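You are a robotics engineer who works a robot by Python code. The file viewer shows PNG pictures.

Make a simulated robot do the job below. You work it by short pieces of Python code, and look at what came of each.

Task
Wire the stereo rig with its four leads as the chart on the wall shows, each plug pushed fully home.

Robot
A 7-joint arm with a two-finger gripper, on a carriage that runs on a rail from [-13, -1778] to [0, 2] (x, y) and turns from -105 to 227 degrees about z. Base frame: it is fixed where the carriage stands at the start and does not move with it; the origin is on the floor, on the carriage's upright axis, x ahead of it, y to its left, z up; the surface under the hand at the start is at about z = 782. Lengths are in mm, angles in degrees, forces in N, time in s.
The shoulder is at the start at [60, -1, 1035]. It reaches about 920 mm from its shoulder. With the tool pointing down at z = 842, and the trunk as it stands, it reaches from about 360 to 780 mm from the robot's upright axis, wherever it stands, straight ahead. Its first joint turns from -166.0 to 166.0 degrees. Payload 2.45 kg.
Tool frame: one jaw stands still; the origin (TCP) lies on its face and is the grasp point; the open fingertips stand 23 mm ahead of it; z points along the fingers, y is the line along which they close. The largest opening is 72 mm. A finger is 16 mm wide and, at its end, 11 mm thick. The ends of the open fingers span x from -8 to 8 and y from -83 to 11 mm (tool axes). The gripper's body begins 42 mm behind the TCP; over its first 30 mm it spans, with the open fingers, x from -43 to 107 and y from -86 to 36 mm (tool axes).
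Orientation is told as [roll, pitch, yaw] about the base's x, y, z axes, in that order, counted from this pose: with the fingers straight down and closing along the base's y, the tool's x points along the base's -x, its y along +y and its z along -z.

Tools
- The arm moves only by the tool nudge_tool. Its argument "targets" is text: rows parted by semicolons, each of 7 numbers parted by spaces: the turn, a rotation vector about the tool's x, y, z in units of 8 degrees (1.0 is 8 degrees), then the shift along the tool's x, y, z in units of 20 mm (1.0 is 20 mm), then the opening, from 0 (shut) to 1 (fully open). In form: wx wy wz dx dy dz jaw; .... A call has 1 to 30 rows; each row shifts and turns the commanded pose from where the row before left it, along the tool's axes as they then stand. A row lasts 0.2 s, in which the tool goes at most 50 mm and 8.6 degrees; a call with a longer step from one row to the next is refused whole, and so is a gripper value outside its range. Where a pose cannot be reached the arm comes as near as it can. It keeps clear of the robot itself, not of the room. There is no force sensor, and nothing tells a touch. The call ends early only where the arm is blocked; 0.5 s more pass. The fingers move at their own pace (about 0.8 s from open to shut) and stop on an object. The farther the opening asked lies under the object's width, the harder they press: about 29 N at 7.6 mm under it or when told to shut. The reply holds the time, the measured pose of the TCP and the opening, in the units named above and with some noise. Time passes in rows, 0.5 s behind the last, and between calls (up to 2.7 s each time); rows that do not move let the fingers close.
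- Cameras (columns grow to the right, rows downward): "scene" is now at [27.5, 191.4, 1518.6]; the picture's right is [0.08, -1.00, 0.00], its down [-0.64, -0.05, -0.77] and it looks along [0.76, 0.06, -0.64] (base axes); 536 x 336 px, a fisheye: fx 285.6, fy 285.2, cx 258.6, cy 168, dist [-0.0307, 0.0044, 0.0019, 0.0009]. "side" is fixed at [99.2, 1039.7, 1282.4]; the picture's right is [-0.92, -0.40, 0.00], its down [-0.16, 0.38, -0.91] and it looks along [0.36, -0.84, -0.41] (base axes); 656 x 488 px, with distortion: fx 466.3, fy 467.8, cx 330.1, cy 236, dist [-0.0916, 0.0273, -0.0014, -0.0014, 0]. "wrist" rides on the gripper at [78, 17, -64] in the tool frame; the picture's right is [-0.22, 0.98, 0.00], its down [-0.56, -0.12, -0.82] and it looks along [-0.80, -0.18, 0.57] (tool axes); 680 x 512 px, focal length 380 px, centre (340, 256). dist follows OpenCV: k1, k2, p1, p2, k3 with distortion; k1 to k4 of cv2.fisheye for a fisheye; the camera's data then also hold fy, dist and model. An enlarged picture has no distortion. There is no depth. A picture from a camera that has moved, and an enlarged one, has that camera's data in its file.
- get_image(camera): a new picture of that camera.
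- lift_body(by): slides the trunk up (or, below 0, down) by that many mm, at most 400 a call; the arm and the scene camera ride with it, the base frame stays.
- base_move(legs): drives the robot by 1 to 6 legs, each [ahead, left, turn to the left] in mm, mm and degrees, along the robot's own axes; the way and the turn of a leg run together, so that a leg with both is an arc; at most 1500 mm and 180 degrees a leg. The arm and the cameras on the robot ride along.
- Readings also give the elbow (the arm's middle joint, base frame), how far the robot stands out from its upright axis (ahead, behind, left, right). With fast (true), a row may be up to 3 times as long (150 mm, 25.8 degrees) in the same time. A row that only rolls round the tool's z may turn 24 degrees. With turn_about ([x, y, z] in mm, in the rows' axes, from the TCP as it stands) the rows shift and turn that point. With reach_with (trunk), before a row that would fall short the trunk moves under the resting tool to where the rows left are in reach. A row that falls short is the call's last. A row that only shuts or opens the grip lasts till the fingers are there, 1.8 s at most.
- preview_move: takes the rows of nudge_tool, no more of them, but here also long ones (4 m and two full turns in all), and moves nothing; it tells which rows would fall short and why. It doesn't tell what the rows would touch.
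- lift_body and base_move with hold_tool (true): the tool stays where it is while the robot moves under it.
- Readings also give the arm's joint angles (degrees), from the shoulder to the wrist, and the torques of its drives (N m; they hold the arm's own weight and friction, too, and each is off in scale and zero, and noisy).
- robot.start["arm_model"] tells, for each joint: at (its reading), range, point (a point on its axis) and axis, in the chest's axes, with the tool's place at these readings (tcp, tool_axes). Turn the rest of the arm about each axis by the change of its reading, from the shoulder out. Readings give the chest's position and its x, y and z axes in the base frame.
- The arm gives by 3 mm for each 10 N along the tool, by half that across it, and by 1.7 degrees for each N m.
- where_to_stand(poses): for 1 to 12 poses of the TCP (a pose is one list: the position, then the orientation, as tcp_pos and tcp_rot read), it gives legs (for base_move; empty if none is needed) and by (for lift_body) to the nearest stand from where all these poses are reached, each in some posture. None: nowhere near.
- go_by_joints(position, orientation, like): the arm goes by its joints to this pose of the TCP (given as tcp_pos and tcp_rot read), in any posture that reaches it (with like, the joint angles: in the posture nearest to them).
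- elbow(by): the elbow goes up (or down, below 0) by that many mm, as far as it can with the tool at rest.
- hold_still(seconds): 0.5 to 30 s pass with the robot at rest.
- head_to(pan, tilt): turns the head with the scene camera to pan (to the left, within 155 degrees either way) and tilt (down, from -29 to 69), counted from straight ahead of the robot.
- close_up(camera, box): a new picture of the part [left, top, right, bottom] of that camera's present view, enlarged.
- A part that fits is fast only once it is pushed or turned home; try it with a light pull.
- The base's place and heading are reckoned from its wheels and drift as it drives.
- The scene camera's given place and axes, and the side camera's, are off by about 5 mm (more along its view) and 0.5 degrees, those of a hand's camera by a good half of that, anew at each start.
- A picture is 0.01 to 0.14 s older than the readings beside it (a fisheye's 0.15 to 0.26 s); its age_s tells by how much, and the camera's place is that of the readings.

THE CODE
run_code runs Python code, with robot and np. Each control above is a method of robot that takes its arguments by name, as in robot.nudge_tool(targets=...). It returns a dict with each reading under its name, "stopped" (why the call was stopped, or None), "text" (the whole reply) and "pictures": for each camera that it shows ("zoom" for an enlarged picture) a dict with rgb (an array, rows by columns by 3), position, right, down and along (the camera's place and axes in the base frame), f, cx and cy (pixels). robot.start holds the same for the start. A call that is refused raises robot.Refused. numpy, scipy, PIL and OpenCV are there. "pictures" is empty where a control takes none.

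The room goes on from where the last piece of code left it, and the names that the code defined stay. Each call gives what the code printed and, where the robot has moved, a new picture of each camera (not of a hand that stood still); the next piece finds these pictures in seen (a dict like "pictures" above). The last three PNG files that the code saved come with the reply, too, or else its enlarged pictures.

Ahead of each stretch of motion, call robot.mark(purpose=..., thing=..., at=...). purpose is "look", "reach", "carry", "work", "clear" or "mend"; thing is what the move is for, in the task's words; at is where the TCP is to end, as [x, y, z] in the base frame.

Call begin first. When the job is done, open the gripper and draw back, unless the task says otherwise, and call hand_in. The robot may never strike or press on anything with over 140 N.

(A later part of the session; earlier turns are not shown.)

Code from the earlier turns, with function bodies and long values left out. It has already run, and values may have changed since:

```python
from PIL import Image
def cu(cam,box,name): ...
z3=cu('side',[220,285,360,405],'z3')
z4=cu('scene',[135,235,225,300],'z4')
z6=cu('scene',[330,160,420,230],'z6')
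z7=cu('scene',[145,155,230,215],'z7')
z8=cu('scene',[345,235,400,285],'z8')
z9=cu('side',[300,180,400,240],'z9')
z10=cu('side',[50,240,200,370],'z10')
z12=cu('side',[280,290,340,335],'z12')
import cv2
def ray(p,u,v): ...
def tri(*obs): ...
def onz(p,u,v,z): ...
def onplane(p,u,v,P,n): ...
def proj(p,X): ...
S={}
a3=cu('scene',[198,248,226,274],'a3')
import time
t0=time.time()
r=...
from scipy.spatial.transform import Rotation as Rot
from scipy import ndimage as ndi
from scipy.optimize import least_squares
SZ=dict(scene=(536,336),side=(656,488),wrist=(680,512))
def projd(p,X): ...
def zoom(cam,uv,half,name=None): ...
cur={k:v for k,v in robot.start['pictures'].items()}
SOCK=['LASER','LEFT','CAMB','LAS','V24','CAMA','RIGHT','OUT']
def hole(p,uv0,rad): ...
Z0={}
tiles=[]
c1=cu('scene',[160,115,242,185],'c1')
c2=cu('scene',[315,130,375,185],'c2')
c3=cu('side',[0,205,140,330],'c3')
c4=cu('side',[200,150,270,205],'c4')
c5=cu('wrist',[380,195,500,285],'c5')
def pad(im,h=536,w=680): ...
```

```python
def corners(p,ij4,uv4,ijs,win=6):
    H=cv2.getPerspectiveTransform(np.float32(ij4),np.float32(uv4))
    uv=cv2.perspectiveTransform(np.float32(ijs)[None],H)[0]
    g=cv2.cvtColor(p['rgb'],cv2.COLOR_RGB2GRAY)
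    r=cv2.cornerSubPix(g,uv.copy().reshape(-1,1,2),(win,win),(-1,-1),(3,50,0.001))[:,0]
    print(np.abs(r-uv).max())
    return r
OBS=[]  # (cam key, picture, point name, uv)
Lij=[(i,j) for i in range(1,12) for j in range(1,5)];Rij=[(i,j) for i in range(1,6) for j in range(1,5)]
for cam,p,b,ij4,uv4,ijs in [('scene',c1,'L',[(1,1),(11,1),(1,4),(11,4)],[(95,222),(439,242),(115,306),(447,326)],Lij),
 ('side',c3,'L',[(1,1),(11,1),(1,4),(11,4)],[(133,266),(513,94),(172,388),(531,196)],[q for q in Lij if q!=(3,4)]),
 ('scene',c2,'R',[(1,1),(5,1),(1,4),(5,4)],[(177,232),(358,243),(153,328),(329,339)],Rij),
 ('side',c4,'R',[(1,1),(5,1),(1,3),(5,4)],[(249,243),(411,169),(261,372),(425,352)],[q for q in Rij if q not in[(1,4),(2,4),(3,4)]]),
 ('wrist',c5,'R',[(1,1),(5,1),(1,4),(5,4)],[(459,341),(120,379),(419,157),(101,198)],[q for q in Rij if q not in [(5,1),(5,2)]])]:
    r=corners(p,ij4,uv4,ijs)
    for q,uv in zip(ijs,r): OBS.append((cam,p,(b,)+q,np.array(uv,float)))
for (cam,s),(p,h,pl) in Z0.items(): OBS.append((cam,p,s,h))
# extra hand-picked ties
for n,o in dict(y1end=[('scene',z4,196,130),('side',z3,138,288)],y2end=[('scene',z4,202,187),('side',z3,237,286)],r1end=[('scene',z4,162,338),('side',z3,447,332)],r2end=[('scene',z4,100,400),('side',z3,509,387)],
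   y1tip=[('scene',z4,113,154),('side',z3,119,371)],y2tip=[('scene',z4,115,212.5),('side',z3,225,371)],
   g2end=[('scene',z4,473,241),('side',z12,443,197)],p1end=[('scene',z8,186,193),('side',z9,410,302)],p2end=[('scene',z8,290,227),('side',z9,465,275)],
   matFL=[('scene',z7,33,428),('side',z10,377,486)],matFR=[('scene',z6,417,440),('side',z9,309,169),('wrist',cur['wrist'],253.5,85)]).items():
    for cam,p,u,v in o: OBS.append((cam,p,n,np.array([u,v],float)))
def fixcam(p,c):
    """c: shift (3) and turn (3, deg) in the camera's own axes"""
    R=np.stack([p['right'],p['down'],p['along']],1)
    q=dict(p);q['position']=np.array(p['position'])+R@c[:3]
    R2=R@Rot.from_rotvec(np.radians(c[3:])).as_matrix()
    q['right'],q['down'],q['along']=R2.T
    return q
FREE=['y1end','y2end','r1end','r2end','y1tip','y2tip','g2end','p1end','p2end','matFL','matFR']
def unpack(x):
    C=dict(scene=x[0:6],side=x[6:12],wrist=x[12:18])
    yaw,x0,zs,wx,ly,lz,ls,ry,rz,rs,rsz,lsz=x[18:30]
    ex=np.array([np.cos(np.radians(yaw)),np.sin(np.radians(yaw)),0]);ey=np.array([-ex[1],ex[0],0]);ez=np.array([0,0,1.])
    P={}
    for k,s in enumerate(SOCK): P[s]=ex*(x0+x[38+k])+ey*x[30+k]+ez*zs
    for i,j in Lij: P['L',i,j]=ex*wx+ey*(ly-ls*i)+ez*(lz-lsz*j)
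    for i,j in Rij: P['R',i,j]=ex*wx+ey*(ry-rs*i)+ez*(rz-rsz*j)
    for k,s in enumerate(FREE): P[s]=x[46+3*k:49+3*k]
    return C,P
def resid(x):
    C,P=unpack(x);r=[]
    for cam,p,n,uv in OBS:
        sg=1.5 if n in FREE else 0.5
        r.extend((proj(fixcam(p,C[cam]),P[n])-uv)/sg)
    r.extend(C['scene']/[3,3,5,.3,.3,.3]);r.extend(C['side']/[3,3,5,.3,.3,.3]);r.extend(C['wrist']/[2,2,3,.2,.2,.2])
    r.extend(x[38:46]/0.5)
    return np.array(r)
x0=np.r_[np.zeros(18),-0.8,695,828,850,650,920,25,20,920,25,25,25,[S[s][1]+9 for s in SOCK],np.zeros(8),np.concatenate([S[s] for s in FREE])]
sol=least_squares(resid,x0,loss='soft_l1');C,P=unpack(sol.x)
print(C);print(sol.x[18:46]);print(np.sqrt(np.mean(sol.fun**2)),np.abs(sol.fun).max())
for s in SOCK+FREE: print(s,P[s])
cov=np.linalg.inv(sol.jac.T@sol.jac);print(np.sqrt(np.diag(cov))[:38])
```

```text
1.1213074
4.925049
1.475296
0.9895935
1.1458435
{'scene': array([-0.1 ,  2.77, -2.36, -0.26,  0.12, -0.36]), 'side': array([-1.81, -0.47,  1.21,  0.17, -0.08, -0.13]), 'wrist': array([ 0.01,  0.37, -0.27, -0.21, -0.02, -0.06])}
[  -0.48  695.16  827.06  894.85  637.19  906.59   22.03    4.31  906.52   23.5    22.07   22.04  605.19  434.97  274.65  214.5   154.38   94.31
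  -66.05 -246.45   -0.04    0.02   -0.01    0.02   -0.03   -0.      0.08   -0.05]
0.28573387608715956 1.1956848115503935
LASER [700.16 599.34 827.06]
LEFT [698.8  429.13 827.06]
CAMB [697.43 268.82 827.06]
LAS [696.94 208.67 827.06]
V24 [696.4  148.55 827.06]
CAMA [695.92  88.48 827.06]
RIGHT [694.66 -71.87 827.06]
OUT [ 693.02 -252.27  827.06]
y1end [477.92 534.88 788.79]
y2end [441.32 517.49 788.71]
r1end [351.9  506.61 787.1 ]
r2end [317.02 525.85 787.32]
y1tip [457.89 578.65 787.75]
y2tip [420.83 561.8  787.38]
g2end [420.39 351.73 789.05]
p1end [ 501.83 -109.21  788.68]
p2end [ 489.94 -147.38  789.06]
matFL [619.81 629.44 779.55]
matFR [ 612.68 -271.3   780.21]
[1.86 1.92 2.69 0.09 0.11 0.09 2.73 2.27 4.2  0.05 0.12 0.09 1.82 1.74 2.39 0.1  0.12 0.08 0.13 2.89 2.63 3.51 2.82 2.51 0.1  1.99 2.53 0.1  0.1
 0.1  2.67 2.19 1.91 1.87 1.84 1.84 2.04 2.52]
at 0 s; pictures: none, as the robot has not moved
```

```python
AM=robot.start['arm_model']
Q0=np.array(AM['at']);PT=np.array(AM['point']);AX=np.array(AM['axis']);RNG=np.array(AM['range'])
T0=np.eye(4);T0[:3,:3]=np.array(AM['tool_axes']).T;T0[:3,3]=AM['tcp']
def fk(q,chest=(0,0,1035.5),allp=False):
    T=np.eye(4);pts=[]
    for i in range(7):
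        pts.append(T[:3,:3]@PT[i]+T[:3,3]+chest)
        R=Rot.from_rotvec(AX[i]/np.linalg.norm(AX[i])*np.radians(q[i]-Q0[i])).as_matrix()
        M=np.eye(4);M[:3,:3]=R;M[:3,3]=PT[i]-R@PT[i];T=T@M
    T=T@T0;T[:3,3]+=chest
    return (T,np.array(pts)) if allp else T
def ik(T,q0,chest=(0,0,1035.5),w=0.02):
    def f(q):
        A=fk(q,chest)
        return np.r_[A[:3,3]-T[:3,3],np.degrees(Rot.from_matrix(A[:3,:3]@T[:3,:3].T).as_rotvec())*3,w*(q-q0)*0.3,w*q[2]]
    s=least_squares(f,q0);return s.x,np.abs(s.fun[:6]).max()
def pose(G,az,p,front=True,roll=0,zg=15,yg=-7):
    """tool pose that has the plug's grip point G at tool (0,yg,zg); az: plug's heading; p: pitch; roll about the plug's axis"""
    a=np.array([np.cos(np.radians(az)),np.sin(np.radians(az)),0]);up=np.array([0,0,1.])
    c,s=np.cos(np.radians(p)),np.sin(np.radians(p))
    z=s*a-c*up;x=(c*a+s*up)*(1 if front else -1);y=np.cross(z,x)
    R=Rot.from_rotvec(a*np.radians(roll)).as_matrix()@np.stack([x,y,z],1)
    T=np.eye(4);T[:3,:3]=R;T[:3,3]=np.array(G,float)-R@[0,yg,zg];return T
def follow(q,Ta,Tb,n=12,via=None):
    rv=Rot.from_matrix(Tb[:3,:3]@Ta[:3,:3].T).as_rotvec();worst=0;qs=[]
    for k in range(1,n+1):
        T=np.eye(4);T[:3,:3]=Rot.from_rotvec(rv*k/n).as_matrix()@Ta[:3,:3];T[:3,3]=Ta[:3,3]+(Tb[:3,3]-Ta[:3,3])*k/n
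        q,e=ik(T,q);worst=max(worst,e);qs.append(q)
    return q,worst,np.array(qs)
seq=[('p1',[485,-104,789],162,0),('CAMA',[680,88,827],0,0),('p2',[473,-142,789],162,0),('RIGHT',[680,-72,827],0,0),('g1',[464,360,789],73,0),('CAMB',[680,269,827],0,0),('LEFT',[680,429,827],0,0),
 ('r1',[361,522,789],60,0),('V24',[680,148,827],0,0),('OUT',[678,-252,827],0,0),('y1',[471,550,789],114,0),('LASER',[683,599,827],0,35)]
for front,p in [(True,30),(True,40),(False,25)]:
    print(front,p)
    q=Q0.copy();T=fk(q)
    if not front:
        Tm=pose([500,-100,900],80,p,front);q,e,_=follow(q,T,Tm);T=Tm
    for n,G,az,roll in seq:
        Tb=pose(G,az,p,front,roll);q,e,qs=follow(q,T,Tb);T=Tb
        print(n.ljust(6),q.round(0),round(e,1))
```

```text
True 30
p1     [ 14.  56.  -0.  98. -16.  66. -16.] 0.0
CAMA   [-14.  51.  -8. 101. 131.   1.  59.] 0.0
p2     [ 18.  56.  -0.  98. -18.  66. -18.] 0.0
RIGHT  [  8.  51.  -1. 101. 100.   6.  70.] 0.0
g1     [-34.  51.   1. 113. 110.  22.  23.] 0.0
CAMB   [-30.  56.  -5.  87. 141. -16.  72.] 0.0
LEFT   [-39.  67.   0.  60. 156. -40.  75.] 0.0
r1     [-63.  54.  -5. 105. 153.  11.  23.] 0.0
V24    [-24.  53. -13.  98. 210.  -2. -10.] 0.0
OUT    [ 29.  56.   5.  88. 229. -16. -65.] 0.0
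y1     [-46.  68.  -1.  66. 237. -51. -87.] 0.0
LASER  [-44.  83.  -5.  30. 197. -27.  55.] 0.0
True 40
p1     [ 14.  60.  -0.  90. -21.  82. -21.] 0.0
CAMA   [-14.  51.  -7. 106. 183.  19.  -2.] 0.0
p2     [ 18.  60.  -0.  91. -23.  82. -24.] 0.0
RIGHT  [  6.  51.  -4. 106. 149.  22.  14.] 0.0
g1     [-32.  53.   1. 117. 120.  37.   3.] 0.0
CAMB   [-29.  56.  -2.  93. 250.  20. -56.] 0.0
LEFT   [-40.  65.   0.  67. 290.  33. -97.] 0.0
r1     [-58.  54.   1. 110. 173.  28.  -9.] 0.0
V24    [-17.  52.  -2. 103. 209.  19. -24.] 0.0
OUT    [ 28.  55.   1.  94. 102.  21.  45.] 0.0
y1     [-43.  68.  -1.  68.  45.  53.  51.] 0.0
LASER  [-45.  80.   1.  38. 143. -16.  98.] 0.0
False 25
p1     [  15.   54.    0.  102.  -14.   58. -194.] 0.0
CAMA   [-20.  52. -15.  97.  39.  11. -29.] 0.0
p2     [  20.   54.   -0.  102.  -16.   58. -196.] 0.0
RIGHT  [  2.  51.  -7.  98.  49.  12. -58.] 0.0
g1     [-36.  50.   1. 113. -71. -16.  45.] 0.0
CAMB   [ -30.   57.   -5.   82. -195.  -23.  232.] 0.0
LEFT   [ -39.   70.    0.   51. -191.  -48.  247.] 0.0
r1     [ -61.   54.   -1.  102. -222.    0.  223.] 0.0
V24    [ -18.   53.   -2.   93. -204.  -13.  225.] 0.0
OUT    [  26.   55.    2.   86. -146.  -21.  135.] 0.0
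y1     [ -47.   66.   -0.   69. -131.  -48.   98.] 0.0
LASER  [ -43.   89.   -1.   12. -159.  -42.  237.] 2.8
at 0 s; pictures: none, as the robot has not moved
```

```python
RD=np.diag([-1.,1,-1])
def T_of(pos,rpy):
    T=np.eye(4);T[:3,:3]=Rot.from_euler('xyz',rpy,degrees=True).as_matrix()@RD;T[:3,3]=pos;return T
def rpy_of(T): return Rot.from_matrix(T[:3,:3]@RD.T).as_euler('xyz',degrees=True)
def rows_of(Ts,jaws,Tprev):
    out=[]
    for T,j in zip(Ts,jaws):
        D=np.linalg.inv(Tprev)@T
        w=np.degrees(Rot.from_matrix(D[:3,:3]).as_rotvec())/8;d=D[:3,3]/20
        out.append(' '.join('%.5f'%v for v in np.r_[w,d,j]));Tprev=T
    return '; '.join(out)
Tc=T_of(robot.start['tcp_pos'],robot.start['tcp_rot'])
def pv(Ts,dz=0):
    Ts=[T.copy() for T in Ts]
    for T in Ts:T[2,3]+=dz
    r=robot.preview_move(targets=rows_of(Ts,[0.5]*len(Ts),Tc));print(r['text']);return r
for dz in (0,150):
    print('dz',dz)
    r=pv([pose([480,-104,950],80,0,False),pose([485,-106,789],162,0,False)],dz)
    r=pv([pose([480,-104,950],-100,0,False),pose([485,-106,789],162,0,False)],dz)
    r=pv([pose([480,300,900],60,15,False),pose([470,555,788],114,33,False),pose([550,560,870],50,33,False,20),pose([640,599,827],0,33,False,42),pose([685,599,827],0,33,False,42)],dz)
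print(r)
sp=fixcam(cur['side'],C['side'])
for uv in [(464,270),(482,213),(640,290),(462,298)]:
    print(uv,[onz(sp,*uv,z) for z in (780,830)])
for uv in [(300,484),(464,200)]: print(onz(sp,*uv,781))
```

```text
dz 0
every row is in reach
every row is in reach
every row is in reach
dz 150
every row is in reach
every row is in reach
every row is in reach
{'stopped': None, 'text': 'every row is in reach', 'every row is in reach': '', 'pictures': {}}
(464, 270) [array([191.96,  66.98, 780.  ]), array([182.95, 163.76, 830.  ])]
(482, 213) [array([ 197.97, -317.  ,  780.  ]), array([ 188.36, -182.  ,  830.  ])]
(640, 290) [array([-180.48,    8.43,  780.  ]), array([-152.43,  111.03,  830.  ])]
(462, 298) [array([176.59, 190.74, 780.  ]), array([169.1, 275.2, 830. ])]
[285.89 705.39 781.  ]
[ 265.41 -407.73  781.  ]
at 0 s; pictures: scene, wrist, side
```

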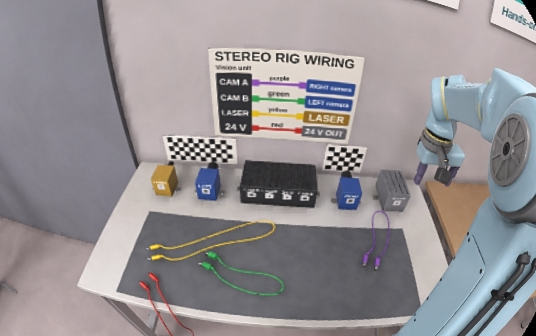

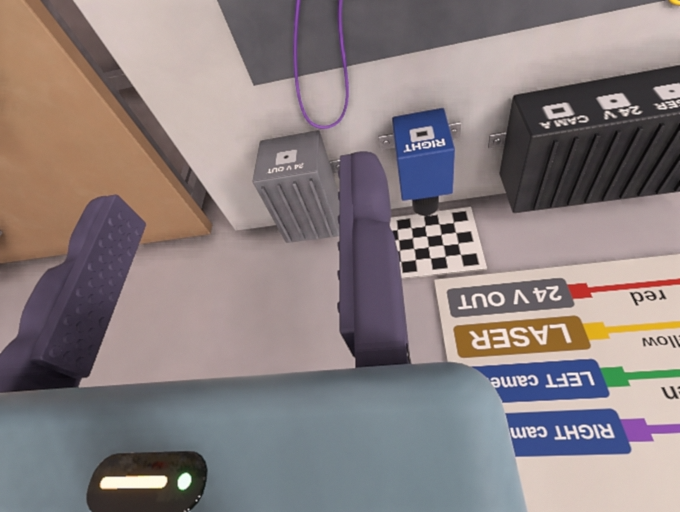

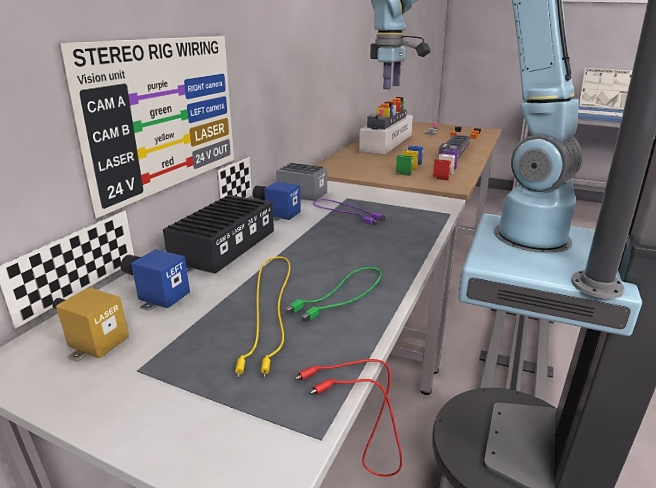

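```python
seq=[('CAMA',[680,88,827],0,0,0),('RIGHT',[680,-72,827],0,0,0),('p1',[485,-104,789],162,0,0),('y1',[471,550,789],114,33,0),('LASER',[683,599,827],0,33,42),('y2',[433,538,789],114,5,0),('LAS',[680,208,827],0,5,0),('g1',[464,360,789],73,20,0),('LEFT',[680,429,827],0,20,0),('CAMB',[680,269,827],0,0,0),
 ('r1',[361,522,789],60,0,0),('V24',[680,148,827],0,0,0),('OUT',[678,-252,827],0,0,0)]
for zc in (1035,885,835):
    print(zc)
    for n,G,az,p,roll in seq:
        q,e=ik(pose(G,az,p,False,roll),np.array([-np.degrees(np.arctan2(G[1],G[0]-60)),45,0,90,-15,40,-az]),chest=(0,0,zc))
        print(' ',n.ljust(6),q.round(0),round(e,1))
pp1=zoom('scene',(371,262),30,'pp1');pp2=zoom('side',(373,219),30,'pp2')
```

```text
1035
  CAMA   [ -9.  58.   0.  75. -15.  55.  -5.] 0.0
  RIGHT  [  7.  58.   1.  76. -16.  54. -19.] 0.0
  p1     [  17.   46.    3.  119.  -13.   17. -173.] 0.0
  y1     [ -43.   66.    4.   71.   33.   46. -117.] 0.0
  LASER  [-44.  81.  -1.  36.   7.  14.  44.] 0.0
  y2     [-55.  63.  -1.  71.  -5.  51. -79.] 0.0
  LAS    [-20.  60.  -0.  71. -15.  52.   7.] 0.0
  g1     [-28.  51.  14. 110.  18.   4. -58.] 0.0
  LEFT   [-39.  72.  -3.  45. -28.  56.  31.] 0.0
  CAMB   [-24.  66.  -0.  57. -18.  67.   5.] 0.0
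  r1     [-62.  59.  -3.  82.  -8.  46. -14.] 0.0
  V24    [-14.  60.   0.  71. -15.  57.  -1.] 0.0
  OUT    [ 22.  63.   2.  63. -19.  63. -38.] 0.0
885
  CAMA   [ -9.  47.   0.  70. -21.  74. -12.] 0.0
  RIGHT  [  6.  46.   1.  72. -21.  74. -26.] 0.0
  p1     [  16.   27.    2.  118.  -12.   41. -186.] 0.0
  y1     [ -44.   52.    2.   72.   23.   59. -108.] 0.0
  LASER  [-44.  68.  -1.  37.  -1.  28.  46.] 0.0
  y2     [-55.  51.  -1.  69. -12.  68. -82.] 0.0
  LAS    [-20.  49.  -0.  66. -21.  71.   1.] 0.0
  g1     [-37.  33.   2. 109.  19.  27. -64.] 0.0
  LEFT   [-39.  63.  -2.  38. -32.  75.  21.] 0.0
  CAMB   [-24.  56.  -1.  51. -25.  87.  -2.] 0.0
  r1     [-62.  46.  -2.  80. -16.  64. -18.] 0.0
  V24    [-14.  48.  -0.  67. -22.  77.  -8.] 0.0
  OUT    [ 22.  53.   1.  57. -25.  83. -45.] 0.0
835
  CAMA   [ -9.  44.   0.  66. -24.  83. -15.] 0.0
  RIGHT  [  6.  43.   1.  67. -24.  82. -29.] 0.0
  p1     [  16.   22.    1.  115.  -14.   50. -189.] 0.0
  y1     [ -44.   49.    2.   69.   19.   64. -106.] 0.0
  LASER  [-44.  67.  -1.  31.  -5.  36.  45.] 0.0
  y2     [-55.  48.  -1.  65. -15.  76. -84.] 0.0
  LAS    [-20.  46.  -0.  62. -24.  79.  -3.] 0.0
  g1     [-38.  28.   1. 107.  13.  35. -61.] 0.0
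  LEFT   [-39.  63.  -2.  29. -36.  86.  15.] 0.0
  CAMB   [-24.  55.  -1.  45. -29.  96.  -6.] 0.0
  r1     [-62.  42.  -2.  77. -18.  72. -20.] 0.0
  V24    [-14.  46.  -0.  62. -25.  85. -11.] 0.0
  OUT    [ 22.  51.   1.  52. -28.  92. -49.] 0.0
at 0 s; pictures: pp1.png, pp2.png
```

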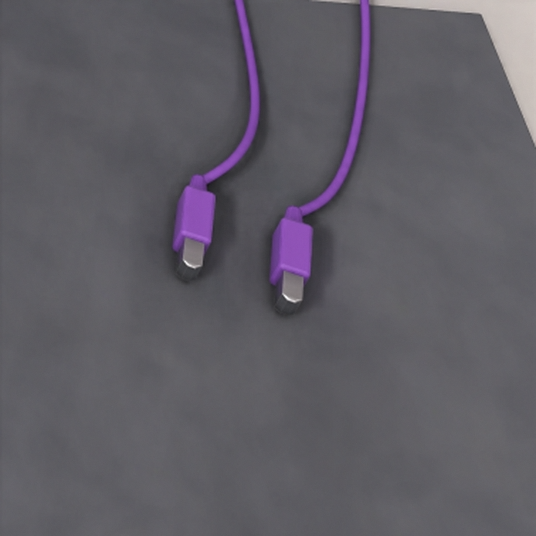

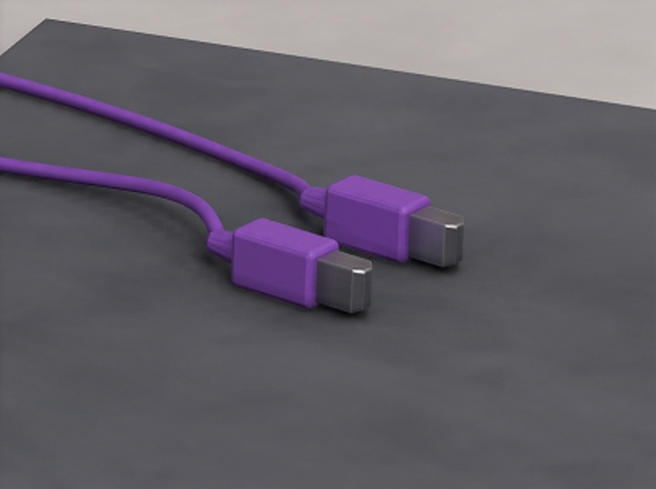

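```python
from scipy.spatial import ConvexHull
def fx(p,cam): return fixcam(p,C[cam])
HUE=dict(purple=(140,14),green=(68,16),yellow=(24,7),red=(0,7))
def cmask(p,col,smin=None):
    h=cv2.cvtColor(p['rgb'],cv2.COLOR_RGB2HSV).astype(float)
    h0,dh=HUE[col];d=np.abs((h[...,0]-h0+90)%180-90)
    if smin is None: smin=dict(purple=105,green=95,yellow=110,red=110)[col]
    m=(d<dh)&(h[...,1]>smin)&(h[...,2]>45)
    return ndi.binary_fill_holes(ndi.binary_opening(m)) if False else ndi.binary_closing(ndi.binary_opening(m),iterations=2)
def sdf(m): return np.where(m,0.5-ndi.distance_transform_edt(m),ndi.distance_transform_edt(~m)-0.5)
def plugT(x):
    """x: shoulder centre (3), heading, pitch up, roll"""
    T=np.eye(4);T[:3,:3]=Rot.from_euler('ZYX',[x[3],-x[4],x[5]],degrees=True).as_matrix();T[:3,3]=x[:3];return T
SPH=np.array([[a,b,c] for a in(-1,0,1) for b in(-1,0,1) for c in(-1,0,1) if (a,b,c)!=(0,0,0)],float);SPH/=np.linalg.norm(SPH,axis=1)[:,None]
def rbox(x0,x1,w,h,r):
    c=np.array([[a,b,c] for a in(x0+r,x1-r) for b in(-w/2+r,w/2-r) for c in(-h/2+r,h/2-r)])
    return (c[:,None]+r*SPH[None]).reshape(-1,3)
def cyl(x0,x1,d,r=0.8):
    t=np.linspace(0,2*np.pi,32,endpoint=False);o=[]
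    for x,R in((x0,d/2-r),(x0+.3*r,d/2-.3*r),(x0+r,d/2),(x1-r,d/2),(x1-.3*r,d/2-.3*r),(x1,d/2-r)): o.append(np.stack([0*t+x,R*np.cos(t),R*np.sin(t)],1))
    return np.vstack(o)
DIM=dict(purple=[26,16,12,13,12,8],green=[26,16,12,13,12,8],yellow=[26,13,13,13,3,3],red=[26,14,14,13,4.5,4.5])
def parts(col,d=None):
    L,w,h,l,a,b=DIM[col] if d is None else d
    if col in('purple','green'): return rbox(-L,0,w,h,1.6),rbox(0,l,a,b,0.2)
    return cyl(-L,0,w),cyl(0,l,a,0.5)
def outline(p,T,V,n=120):
    uv=proj(p,V@T[:3,:3].T+T[:3,3]);h=uv[ConvexHull(uv).vertices]
    k=np.argmax(h@[1,0.37]);h=np.roll(h,-k,0);h=np.vstack([h,h[:1]])
    s=np.r_[0,np.cumsum(np.linalg.norm(np.diff(h,axis=0),axis=1))];t=np.linspace(0,s[-1],n,endpoint=False)
    return np.stack([np.interp(t,s,h[:,0]),np.interp(t,s,h[:,1])],1)
def overlay(p,items,crop=None,sc=1):
    im=p['rgb'].copy()
    if sc!=1: im=cv2.resize(im,None,fx=sc,fy=sc,interpolation=cv2.INTER_CUBIC)
    for col,x in items:
        T=plugT(x) if np.ndim(x)==1 else x
        for V in parts(col):
            o=(outline(p,T,V)+0.5)*sc-0.5
            cv2.polylines(im,[np.round(o*16).astype(np.int32)],True,(0,255,255),1,cv2.LINE_AA,4)
    return im
def fitplug(views,col,x0,free=(0,1,2,3),fitdim=False,smin=None):
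    D=[sdf(cmask(p,col,smin)) for p in views];x0=np.array(x0,float);free=list(free)
    def un(v):
        x=x0.copy();x[free]=v[:len(free)];d=list(DIM[col])
        if fitdim:
            d[:3]=v[len(free):]
        return x,d
    def f(v):
        x,d=un(v);V=parts(col,d)[0];T=plugT(x);r=[]
        for p,s in zip(views,D):
            o=outline(p,T,V);r.append(ndi.map_coordinates(s,[o[:,1],o[:,0]],order=1,mode='nearest')*((x[:3]-p['position'])@p['along'])/p['f'])
        return np.concatenate(r)
    v=np.r_[x0[free],DIM[col][:3]] if fitdim else x0[free]
    for fs in(1.5,0.5,0.2):
        s=least_squares(f,v,loss='cauchy',f_scale=fs,diff_step=None,x_scale=1,jac=lambda v:np.stack([(f(v+e*0.05)-f(v-e*0.05))/0.1 for e in np.eye(len(v))],1));v=s.x
    x,d=un(v);print(col,x,np.array(d[:3]) if fitdim else '','med res',np.median(np.abs(s.fun)).round(2))
    return x
def sheet(ims,name='t.png',cols=2):
    h=max(i.shape[0] for i in ims);w=max(i.shape[1] for i in ims);ims=[pad(i,h,w) for i in ims]
    while len(ims)%cols: ims.append(np.zeros((h,w,3),np.uint8))
    Image.fromarray(np.vstack([np.hstack(ims[i:i+cols]) for i in range(0,len(ims),cols)])).save(name)
V=[fx(pp1,'scene'),fx(pp2,'side')]
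p1=fitplug(V,'purple',[469,-99,789,162,0,90],fitdim=True);p2=fitplug(V,'purple',[457,-138,789,162,0,90],fitdim=True)
Vg=[fx(a3,'scene'),fx(z12,'side')]
g1=fitplug(Vg,'green',[468,375,789,73,0,90],fitdim=True);g2=fitplug(Vg,'green',[430,386,789,73,0,90],fitdim=True)
sheet([overlay(v,[('purple',p1),('purple',p2)]) for v in V]+[overlay(v,[('green',g1),('green',g2)]) for v in Vg])
```

```text
purple [ 474.13 -100.59  789.01  163.01    0.     90.  ] [19.47 15.83 12.69] med res 0.14
purple [ 461.55 -138.62  789.01  162.88    0.     90.  ] [19.98 15.89 12.66] med res 0.14
green [469.42 375.74 789.19  75.49   0.    90.  ] [25.89 15.39 13.27] med res 0.12
green [430.8  386.1  789.21  75.15   0.    90.  ] [25.79 15.48 13.22] med res 0.11
at 0 s; pictures: t.png
```

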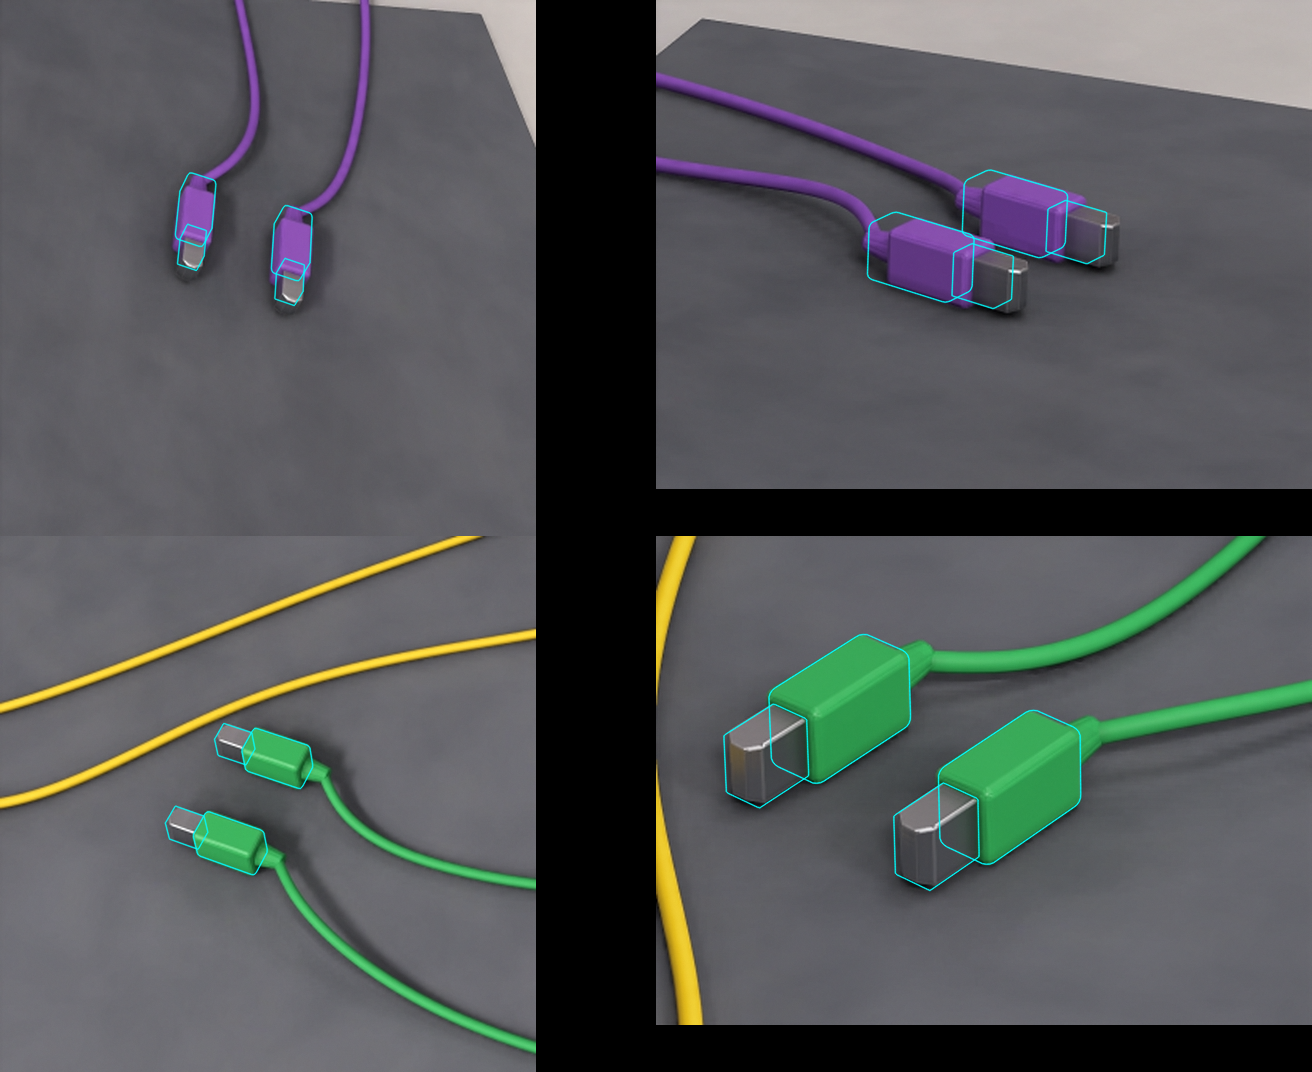

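```python
DIM['purple']=[26,15.7,13,13,12,8];DIM['green']=[26,15.7,13,13,12,8]
from matplotlib.path import Path as MPath
```

```text
Traceback (most recent call last):
  File "code17", line 2, in <module>
    from matplotlib.path import Path as MPath
ModuleNotFoundError: No module named 'matplotlib'
at 0 s; pictures: none, as the robot has not moved
```

```python
def inside(poly,pts):
    c=poly.astype(np.float32).reshape(-1,1,2)
    return np.array([cv2.pointPolygonTest(c,(float(u),float(v)),True) for u,v in pts])
def fitplug(views,col,x0,free=(0,1,2,3),fitdim=False,smin=None,hide=None,quiet=False):
    D=[sdf(cmask(p,col,smin)) for p in views];x0=np.array(x0,float);free=list(free)
    def un(v):
        x=x0.copy();x[free]=v[:len(free)];d=list(DIM[col])
        if fitdim:
            d[:3]=v[len(free):]
            if col in('red','yellow'): d[2]=d[1]
        return x,d
    def f(v):
        x,d=un(v);V=parts(col,d)[0];T=plugT(x);r=[]
        for p,s,w in zip(views,D,Wt):
            o=outline(p,T,V);r.append(w*ndi.map_coordinates(s,[o[:,1],o[:,0]],order=1,mode='nearest')*((x[:3]-p['position'])@p['along'])/p['f'])
        return np.concatenate(r)
    v=np.r_[x0[free],DIM[col][:3]] if fitdim else x0[free]
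    for fs in(1.5,0.5,0.2):
        x,d=un(v);T=plugT(x);B,M=parts(col,d);Wt=[]
        for k,p in enumerate(views):
            o=outline(p,T,B);w=np.ones(len(o));sc=p['f']/((x[:3]-p['position'])@p['along'])
            if (p['position']-x[:3])@T[:3,0]>0: w[inside(outline(p,T,M),o)>-0.7*sc]=0
            w[inside(outline(p,T,cyl(-d[0]-10,-d[0],7)),o)>-0.5*sc]=0
            if hide:
                for H in hide[k]: w[inside(H,o)>-0.7*sc]=0
            Wt.append(w)
        s=least_squares(f,v,loss='cauchy',f_scale=fs,jac=lambda v:np.stack([(f(v+e*0.05)-f(v-e*0.05))/0.1 for e in np.eye(len(v))],1));v=s.x
    x,d=un(v)
    if not quiet: print(col,x,np.array(d[:3]) if fitdim else '','med res',np.median(np.abs(s.fun[np.concatenate(Wt)>0])).round(2))
    return x
p1=fitplug(V,'purple',[469,-99,789,162,0,90]);p2=fitplug(V,'purple',[457,-138,789,162,0,90])
LOG=[]
robot.mark(purpose='reach',thing='purple lead, first plug',at=[481,-103,900])
r=robot.lift_body(by=-130);print(r['text']);LOG.append(r)
```

```text
purple [467.87 -98.47 789.07 162.32   0.    90.  ]  med res 0.1
purple [ 455.87 -136.84  789.02  162.63    0.     90.  ]  med res 0.09
time_s: 2.2
tcp_pos: [451.3, -125.4, 1034.8]
tcp_rot: [0.0, 0.0, 0.0]
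grip_width: 71.8
joint angles: [22.4, 8.2, 5.5, 103.7, -23.8, 80.6, -39.7]
joint torques: [0.3, -12.06, 0.55, -8.38, -0.25, -0.25, 0.1]
elbow: [150.4, -35.4, 1300.4]
trunk travel left (down, up): [-388.0, 202.0]
robot x, y, heading: [2.1, 0.9, 0.1]
stands out: [516.0, 228.0, 230.0, 1988.0]
chest position: [-0.8, -0.7, 906.8]
chest axes: [[1.0, 0.0, 0.0], [0.0, 1.0, 0.0], [0.0, 0.0, 1.0]]
head pan, tilt: [4.8, 39.9]
at 2 s; pictures: scene, wrist, side
```

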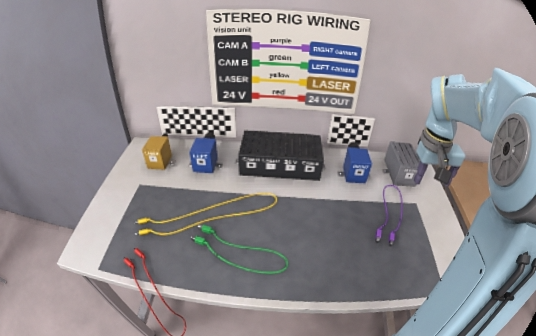

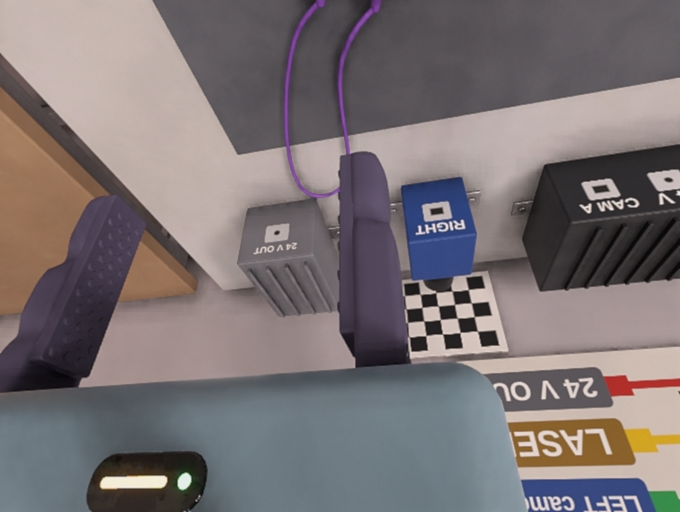

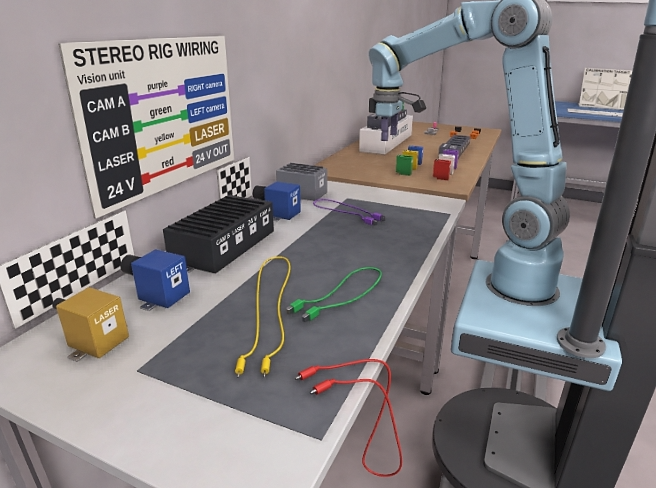

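```python
for k,v in seen.items(): print(k,v['position'],v['right'].round(4).tolist(),v['along'].round(4).tolist())
def collect(cam,view,socks=(),boards=(),tag=None):
    """enlarge and measure known marks in the present view; returns tiles"""
    tiles=[];pc=fx(view,cam);W,H=SZ[cam];tag=tag or cam
    for s in socks:
        uv=projd(pc,P[s])[0]
        if not(5<uv[0]<W-5 and 5<uv[1]<H-5): continue
        p=zoom(cam,uv,40 if cam=='scene' else 57);q=fx(p,cam);uv0=proj(q,P[s]);sc=p['f']/((P[s]-q['position'])@q['along'])
        try: h,pl,ar=hole(p,uv0,int(20*sc))
        except Exception as e: print(s,'not found');continue
        print(cam,s,'off mm',(h-uv0)/sc)
        OBS.append((tag,p,s,h))
        im=cv2.resize(cv2.getRectSubPix(p['rgb'],(int(36*sc),)*2,tuple(map(float,h))),(160,160));cv2.drawMarker(im,(80,80),(255,0,0),cv2.MARKER_CROSS,8);tiles.append(im)
    for b,ijs in boards:
        X=np.array([P[(b,)+q] for q in ijs]);uv=projd(pc,X);c=(uv.max(0)+uv.min(0))/2
        p=zoom(cam,c,max(57 if cam!='scene' else 40,np.ptp(uv,axis=0).max()*0.8));q=fx(p,cam);u0=proj(q,X)
        g=cv2.cvtColor(p['rgb'],cv2.COLOR_RGB2GRAY)
        r=cv2.cornerSubPix(g,np.float32(u0).reshape(-1,1,2).copy(),(11,11),(-1,-1),(3,50,0.001))
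        r=cv2.cornerSubPix(g,r,(6,6),(-1,-1),(3,50,0.001))[:,0]
        d=r-u0;md=np.median(d,0);ok=np.linalg.norm(d-md,axis=1)<2.5;print(cam,b,md,ok.sum(),len(ok))
        for k,o,u in zip(ijs,ok,r):
            if o: OBS.append((tag,p,(b,)+k,np.array(u,float)))
    return tiles
cur=dict(seen)
t=collect('scene',cur['scene'],SOCK,[('L',Lij),('R',Rij)])+collect('wrist',cur['wrist'],['V24','CAMA','RIGHT','OUT'],[('R',[(i,j) for i in (1,2,3,4) for j in (1,2,3,4)])])
sheet(t,cols=8)
sol=least_squares(resid,sol.x,loss='soft_l1');C,P=unpack(sol.x)
print(C);print(np.sqrt(np.mean(sol.fun**2)),np.abs(sol.fun).max())
for s in SOCK+FREE: print(s,P[s])
```

```text
scene [  27.6  191.4 1389.2] [0.0843, -0.9964, 0.0] [0.7646, 0.0647, -0.6412]
wrist [ 372.9 -106.4 1097.5] [0.2173, 0.9762, -0.0007] [0.7999, -0.1785, -0.5729]
side [  99.2 1039.7 1282.4] [-0.9175, -0.3978, 0.0] [0.3622, -0.8353, -0.4137]
scene LASER off mm [-0.29 -0.94]
scene LEFT off mm [ 0.07 -0.73]
scene CAMB off mm [ 0.22 -0.67]
scene LAS off mm [ 0.24 -0.59]
scene V24 off mm [ 0.17 -0.73]
scene CAMA off mm [ 0.16 -0.77]
scene RIGHT off mm [ 0.33 -0.7 ]
scene OUT off mm [ 0.24 -0.77]
scene L [ 0.02 -1.24] 44 44
scene R [ 0.33 -1.52] 20 20
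wrist V24 off mm [-1.1  -0.12]
wrist CAMA off mm [-0.9  -0.13]
wrist RIGHT off mm [-0.45 -0.15]
wrist OUT off mm [-0.1  -0.15]
wrist R [-2.14 -1.94] 16 16
{'scene': array([ 0.24,  7.11,  1.44, -0.05,  0.24, -0.35]), 'side': array([-0.5 , -0.94,  6.61,  0.17, -0.15, -0.07]), 'wrist': array([ 0.65,  1.  , -1.34, -0.18, -0.25, -0.13])}
0.7120085466717428 6.724922636276801
LASER [700.51 595.75 826.78]
LEFT [699.01 426.13 826.78]
CAMB [697.54 266.45 826.78]
LAS [696.87 207.11 826.78]
V24 [696.33 146.76 826.78]
CAMA [695.89  86.95 826.78]
RIGHT [694.71 -73.14 826.78]
OUT [ 693.14 -253.93  826.78]
y1end [478.91 531.32 788.27]
y2end [442.37 514.02 788.2 ]
r1end [353.19 503.19 786.56]
r2end [318.43 522.29 786.69]
y1tip [459.01 574.87 787.12]
y2tip [422.01 558.09 786.75]
g2end [421.28 349.2  788.79]
p1end [ 502.33 -109.63  788.38]
p2end [ 490.45 -147.62  788.73]
matFL [620.76 625.51 778.94]
matFR [ 613.31 -272.03  779.61]
at 2 s; pictures: t.png
```

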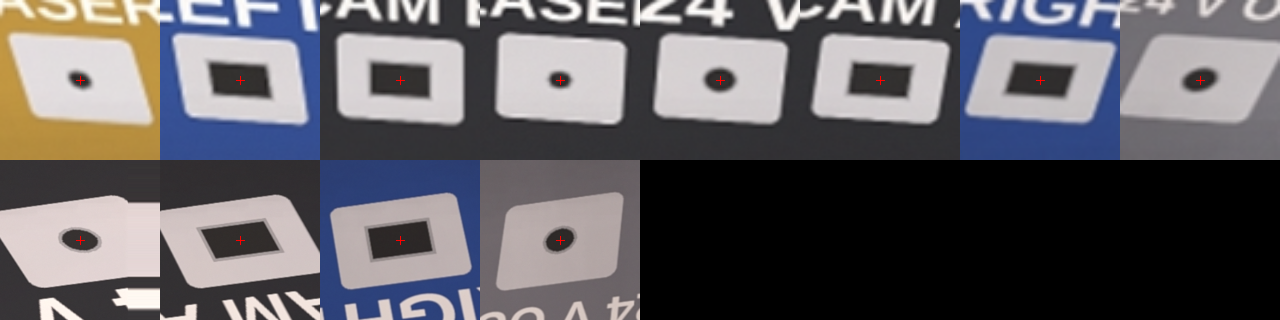

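```python
Tm=T_of(r['tcp_pos'],r['tcp_rot'])
def totool(p,T):
    q=dict(p);R=T[:3,:3];q['position']=R.T@(p['position']-T[:3,3])
    for k in('right','down','along'): q[k]=R.T@p[k]
    return q
f1=cu('wrist',[310,130,430,220],'f1');f2=cu('wrist',[50,180,170,270],'f2')
wt=totool(cur['wrist'],Tm);print(wt['position'],wt['right'].round(4).tolist(),wt['down'].round(4).tolist())
def fingers(w=71.8):
    o=[]
    for y0,y1 in((0,11),(-w,-w-11)):
        o.append(np.array([[x,y,z] for x in(-8,8) for y in(y0,y1) for z in(-42,23)],float))
    return o
def drawbox(im,p,B,col=(0,255,255)):
    uv=proj(p,B)
    for i in range(8):
        for b in(1,2,4):
            if i&b==0: cv2.line(im,tuple(np.round(uv[i]*16).astype(int)),tuple(np.round(uv[i|b]*16).astype(int)),col,1,cv2.LINE_AA,4)
ims=[]
for p in(f1,f2,cur['wrist']):
    q=totool(p,Tm);im=np.clip(p['rgb']*1.5,0,255).astype(np.uint8)
    for B in fingers(): drawbox(im,q,B)
    q['position']=np.array([78,17,-64.])
    for B in fingers(): drawbox(im,q,B,(255,255,0))
    ims.append(im)
sheet(ims)
```

```text
f1 (512, 680, 3) {'position': array([ 372.9, -106.4, 1097.5]), 'right': array([ 0.22,  0.98, -0.  ]), 'down': array([ 0.56, -0.12,  0.82]), 'along': array([ 0.8 , -0.18, -0.57]), 'f': 2152.3, 'cx': 170.0, 'cy': 715.0, 'age_s': 0.052}
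f2 (512, 680, 3) {'position': array([ 372.9, -106.4, 1097.5]), 'right': array([ 0.22,  0.98, -0.  ]), 'down': array([ 0.56, -0.12,  0.82]), 'along': array([ 0.8 , -0.18, -0.57]), 'f': 2152.3, 'cx': 1643.3, 'cy': 431.7, 'age_s': 0.052}
[ 78.4  19.  -62.7] [-0.2173, 0.9762, 0.0007] [-0.5593, -0.1239, -0.8196]
at 2 s; pictures: f1.png, f2.png, t.png
```

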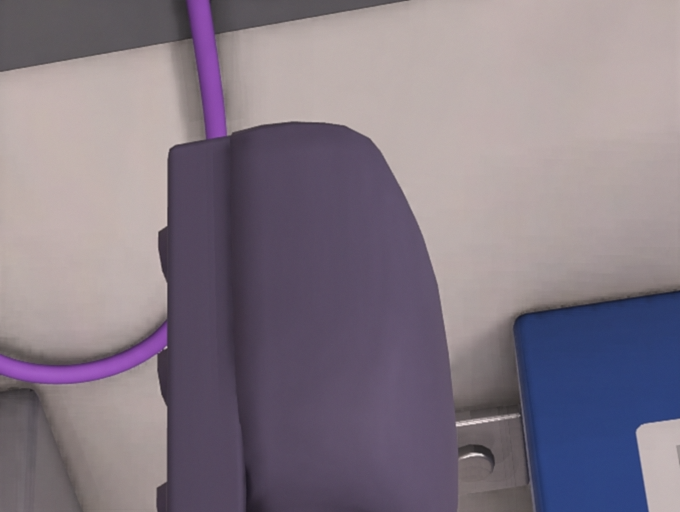

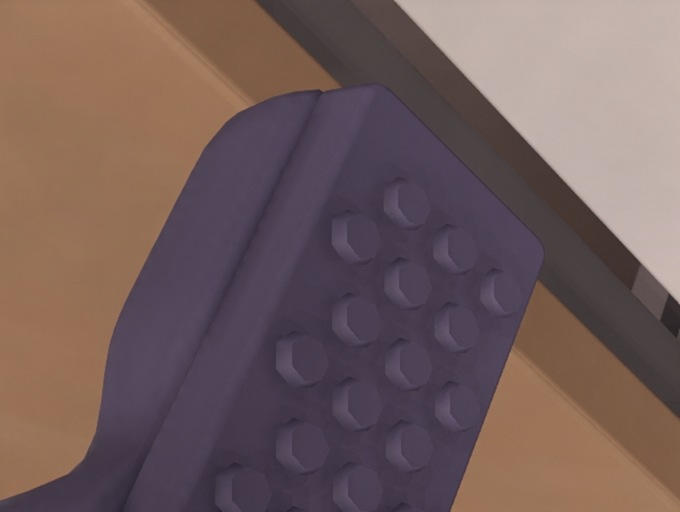

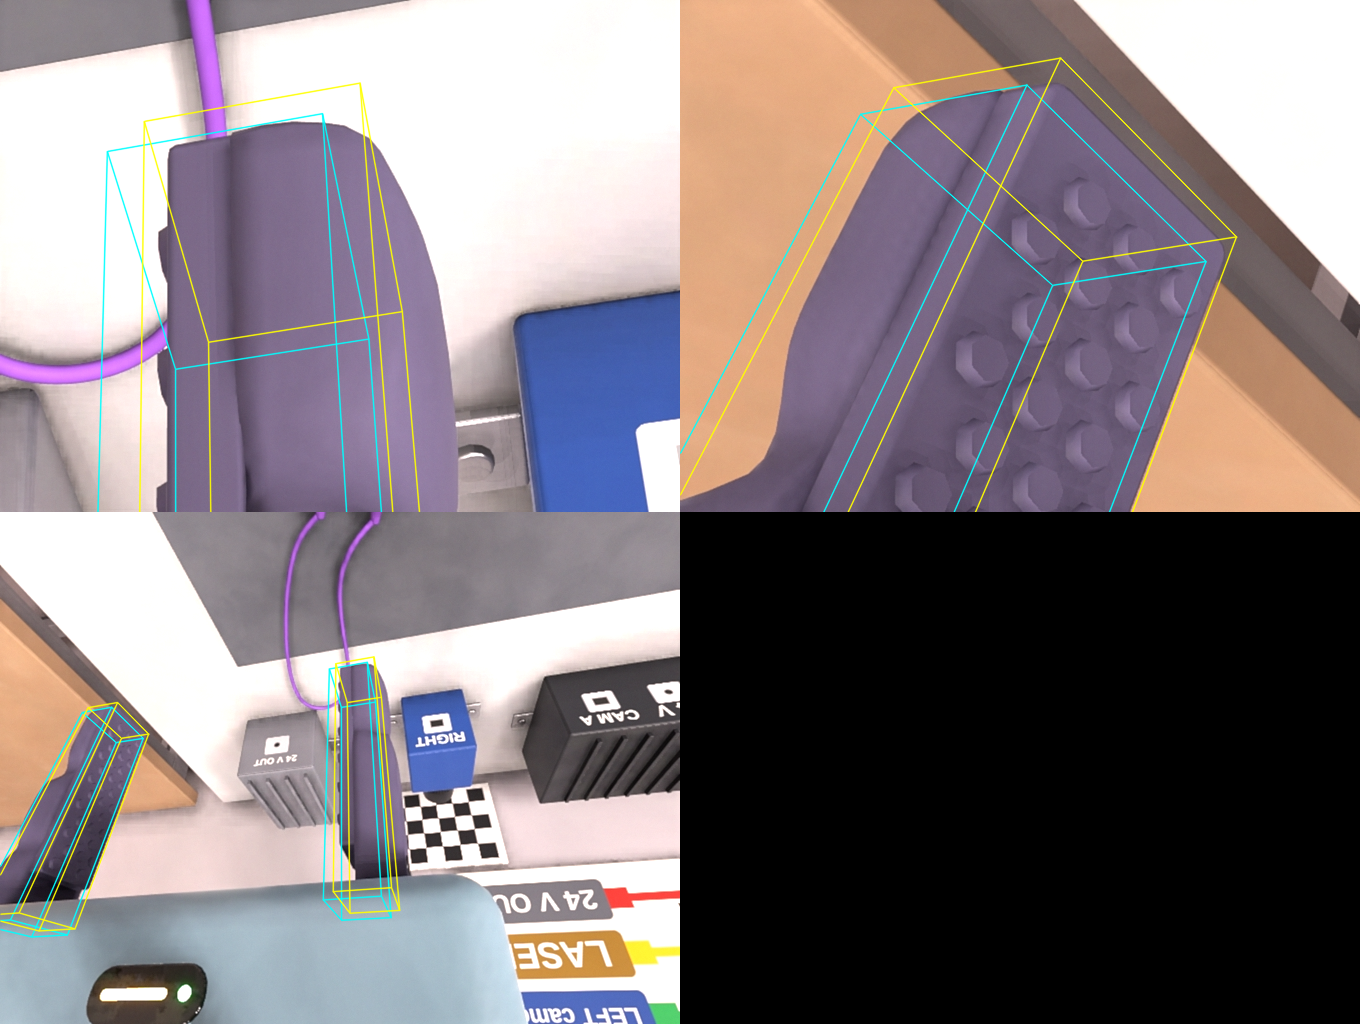

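```python
FING=[(totool(f1,Tm),(8,0.6,23),(168,145)),(totool(f2,Tm),(8,-72.4,23),(380,79)),(totool(f2,Tm),(-8,-72.4,23),(548,246))]
XB=sol.x.copy();VN={}
def vkey(cam,p): return (cam,)+tuple(np.round(p['position'],1))
def bundle(show=True):
    global XB,C,P,VN
    groups={}
    for cam,p,n,uv in OBS: groups.setdefault(id(p),(cam,p,[],[]));groups[id(p)][2].append(n);groups[id(p)][3].append(uv)
    G=[(cam,p,ns,np.array(uv)) for cam,p,ns,uv in groups.values()]
    keys=sorted({vkey(cam,p) for cam,p,_,_ in G if cam!='side'});nb=len(XB)
    def res(x):
        Cc,Pp=unpack(x[:nb]);r=[];N={k:x[nb+6*i:nb+6*i+6] for i,k in enumerate(keys)}
        for cam,p,ns,uv in G:
            q=fixcam(p,Cc[cam]+N.get(vkey(cam,p),0));X=np.array([Pp[n] for n in ns])
            sc=p['f']/((X-q['position'])@q['along'])
            sg=np.array([1.5 if n in FREE else 0.5 for n in ns]);sg=np.hypot(sg,0.08*sc)
            r.append(((proj(q,X)-uv)/sg[:,None]).ravel())
        for p,X,uv in FING: r.append((proj(fixcam(p,Cc['wrist']),X)-uv)/8)
        r+=[Cc['scene']/[3,3,5,.3,.3,.3],Cc['side']/[3,3,5,.3,.3,.3],Cc['wrist']/[2,2,3,.2,.2,.2],x[38:46]/0.3]
        for k in keys: r.append(N[k]/([.5,.5,.5,.05,.05,.05] if k[0]=='wrist' else [.4,.4,.4,.01,.01,.01]))
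        return np.concatenate(r)
    x=np.r_[XB,np.concatenate([VN.get(k,np.zeros(6)) for k in keys])]
    s=least_squares(res,x,loss='soft_l1',f_scale=2);XB=s.x[:nb];C,P=unpack(XB);VN={k:s.x[nb+6*i:nb+6*i+6] for i,k in enumerate(keys)}
    if show:
        sd=np.sqrt(np.diag(np.linalg.inv(s.jac.T@s.jac)))
        print(C,'rms',np.sqrt(np.mean(s.fun**2)).round(2),'yaw',XB[18].round(2));print('sd wrist',sd[12:18],'sd x,z',sd[19:21],'y',sd[30:38])
        for k in keys: print(k[0],np.array(k[1:]),VN[k])
        print({n:P[n].round(1).tolist() for n in SOCK+['matFL','matFR','p1end']})
def fx(p,cam): return fixcam(p,C[cam]+VN.get(vkey(cam,p),0))
bundle()
print(fixcam(wt,C['wrist'])['position'])
V=[fx(pp1,'scene'),fx(pp2,'side')]
p1=fitplug(V,'purple',p1);p2=fitplug(V,'purple',p2)

from scipy.interpolate import PchipInterpolator,CubicSpline
def ST(s):
    """state: TCP x,y,z, heading, pitch, roll, opening"""
    T=pose([0,0,0],s[3],s[4],False,s[5]);T[:3,3]=s[:3];return T
def at(G,az,p=0,roll=0,yg=-7,zg=17,jaw=30): return np.r_[pose(G,az,p,False,roll,zg,yg)[:3,3],az,p,roll,jaw]
state=np.array([451.0,-125.2,1035.1,0,0,0,72.])
def plan(way,v=42,w=7.8,s0=None,ramp=2.5):
    s0=state if s0 is None else s0
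    W=np.array([s0]+[np.array(x,float) for x in way])
    def cost(a,b): return max(np.linalg.norm(a[:3]-b[:3])/v,np.degrees(Rot.from_matrix(ST(a)[:3,:3].T@ST(b)[:3,:3]).magnitude())/w,abs(a[3]-b[3])/w*0.9,1e-6)
    u=np.r_[0,np.cumsum([max(cost(a,b),0.3)**0.7 for a,b in zip(W,W[1:])])]
    sp=PchipInterpolator(u,W) if len(W)>2 else (lambda t:W[0]+np.outer(t/u[-1],W[1]-W[0]))
    uu=np.linspace(0,u[-1],300);X=sp(uu);c=np.r_[0,np.cumsum([cost(a,b) for a,b in zip(X,X[1:])])]
    L=c[-1];n=max(int(np.ceil(L+min(ramp,L))),1);k=np.arange(n)+0.5
    vel=np.minimum(1,np.minimum(k,n-k)/ramp)
    while vel.sum()<L: n+=1;k=np.arange(n)+0.5;vel=np.minimum(1,np.minimum(k,n-k)/ramp)
    return sp(np.interp(np.cumsum(vel)/vel.sum()*L,c,uu))
def txt(X,s0=None): return rows_of([ST(s) for s in X],[min(max(s[6]/72,0),1) for s in X],ST(state if s0 is None else s0))
def run(X,**kw):
    global state,last,cur
    X=np.array(X,float);assert len(X)<=30,len(X)
    r=robot.nudge_tool(targets=txt(X),**kw);state=X[-1].copy();last=r;LOG.append(r)
    cur.update(r['pictures'])
    Tm=T_of(r['tcp_pos'],r['tcp_rot']);Ts=ST(state)
    print(len(X),'rows; t',r['time_s'],'stopped',r['stopped'],'| cmd',state,'\n  err',Tm[:3,3]-Ts[:3,3],np.degrees(Rot.from_matrix(Tm[:3,:3]@Ts[:3,:3].T).as_rotvec()),'grip',r['grip_width'],'q',r['joint angles'],'\n  tau',r['joint torques'],'chest',r['chest position'][2])
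    return r
def axis(az): return np.array([np.cos(np.radians(az)),np.sin(np.radians(az)),0.])
def left(az): return axis(az+90)
UP=np.array([0,0,1.])
G=p1[:3]-14*axis(p1[3])
h=at(G+UP*35,p1[3],yg=-10,zg=20,jaw=34);print(h)
X=plan([h]);print(len(X));print(robot.preview_move(targets=txt(X))['text'])
```

```text
{'scene': array([ 1.46,  3.5 , -1.95, -0.27,  0.16, -0.34]), 'side': array([-1.4 , -0.54,  3.2 ,  0.19, -0.06, -0.11]), 'wrist': array([-2.16, -0.03, -0.18, -0.25, -0.02, -0.04])} rms 0.29 yaw -0.51
sd wrist [0.45 0.35 0.89 0.09 0.1  0.07] sd x,z [1.23 1.34] y [2.08 1.69 1.39 1.3  1.22 1.15 1.11 1.3 ]
scene [  27.5  191.4 1518.6] [ 0.06 -0.3  -0.19  0.   -0.   -0.  ]
scene [  27.6  191.4 1389.2] [-0.03  0.37  0.18 -0.    0.    0.  ]
wrist [ 372.4 -106.1 1228.3] [-0.01 -0.04  0.4   0.   -0.01 -0.01]
wrist [ 372.9 -106.4 1097.5] [ 0.07  0.08 -0.43 -0.01  0.01  0.01]
{'LASER': [700.4, 597.2, 826.5], 'LEFT': [699.0, 426.9, 826.5], 'CAMB': [697.5, 266.5, 826.5], 'LAS': [697.0, 206.4, 826.5], 'V24': [696.5, 146.3, 826.5], 'CAMA': [696.0, 86.2, 826.5], 'RIGHT': [694.6, -74.2, 826.5], 'OUT': [692.9, -254.6, 826.5], 'matFL': [620.2, 627.2, 779.0], 'matFR': [612.6, -273.6, 779.7], 'p1end': [501.8, -111.4, 788.1]}
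[ 79.03  16.92 -62.78]
purple [ 467.82 -100.63  788.52  162.28    0.     90.  ]  med res 0.11
purple [ 455.79 -139.02  788.46  162.59    0.     90.  ]  med res 0.09
[ 478.11 -114.42  843.52  162.28    0.      0.     34.  ]
24
every row is in reach
at 2 s; pictures: scene, wrist, side
```

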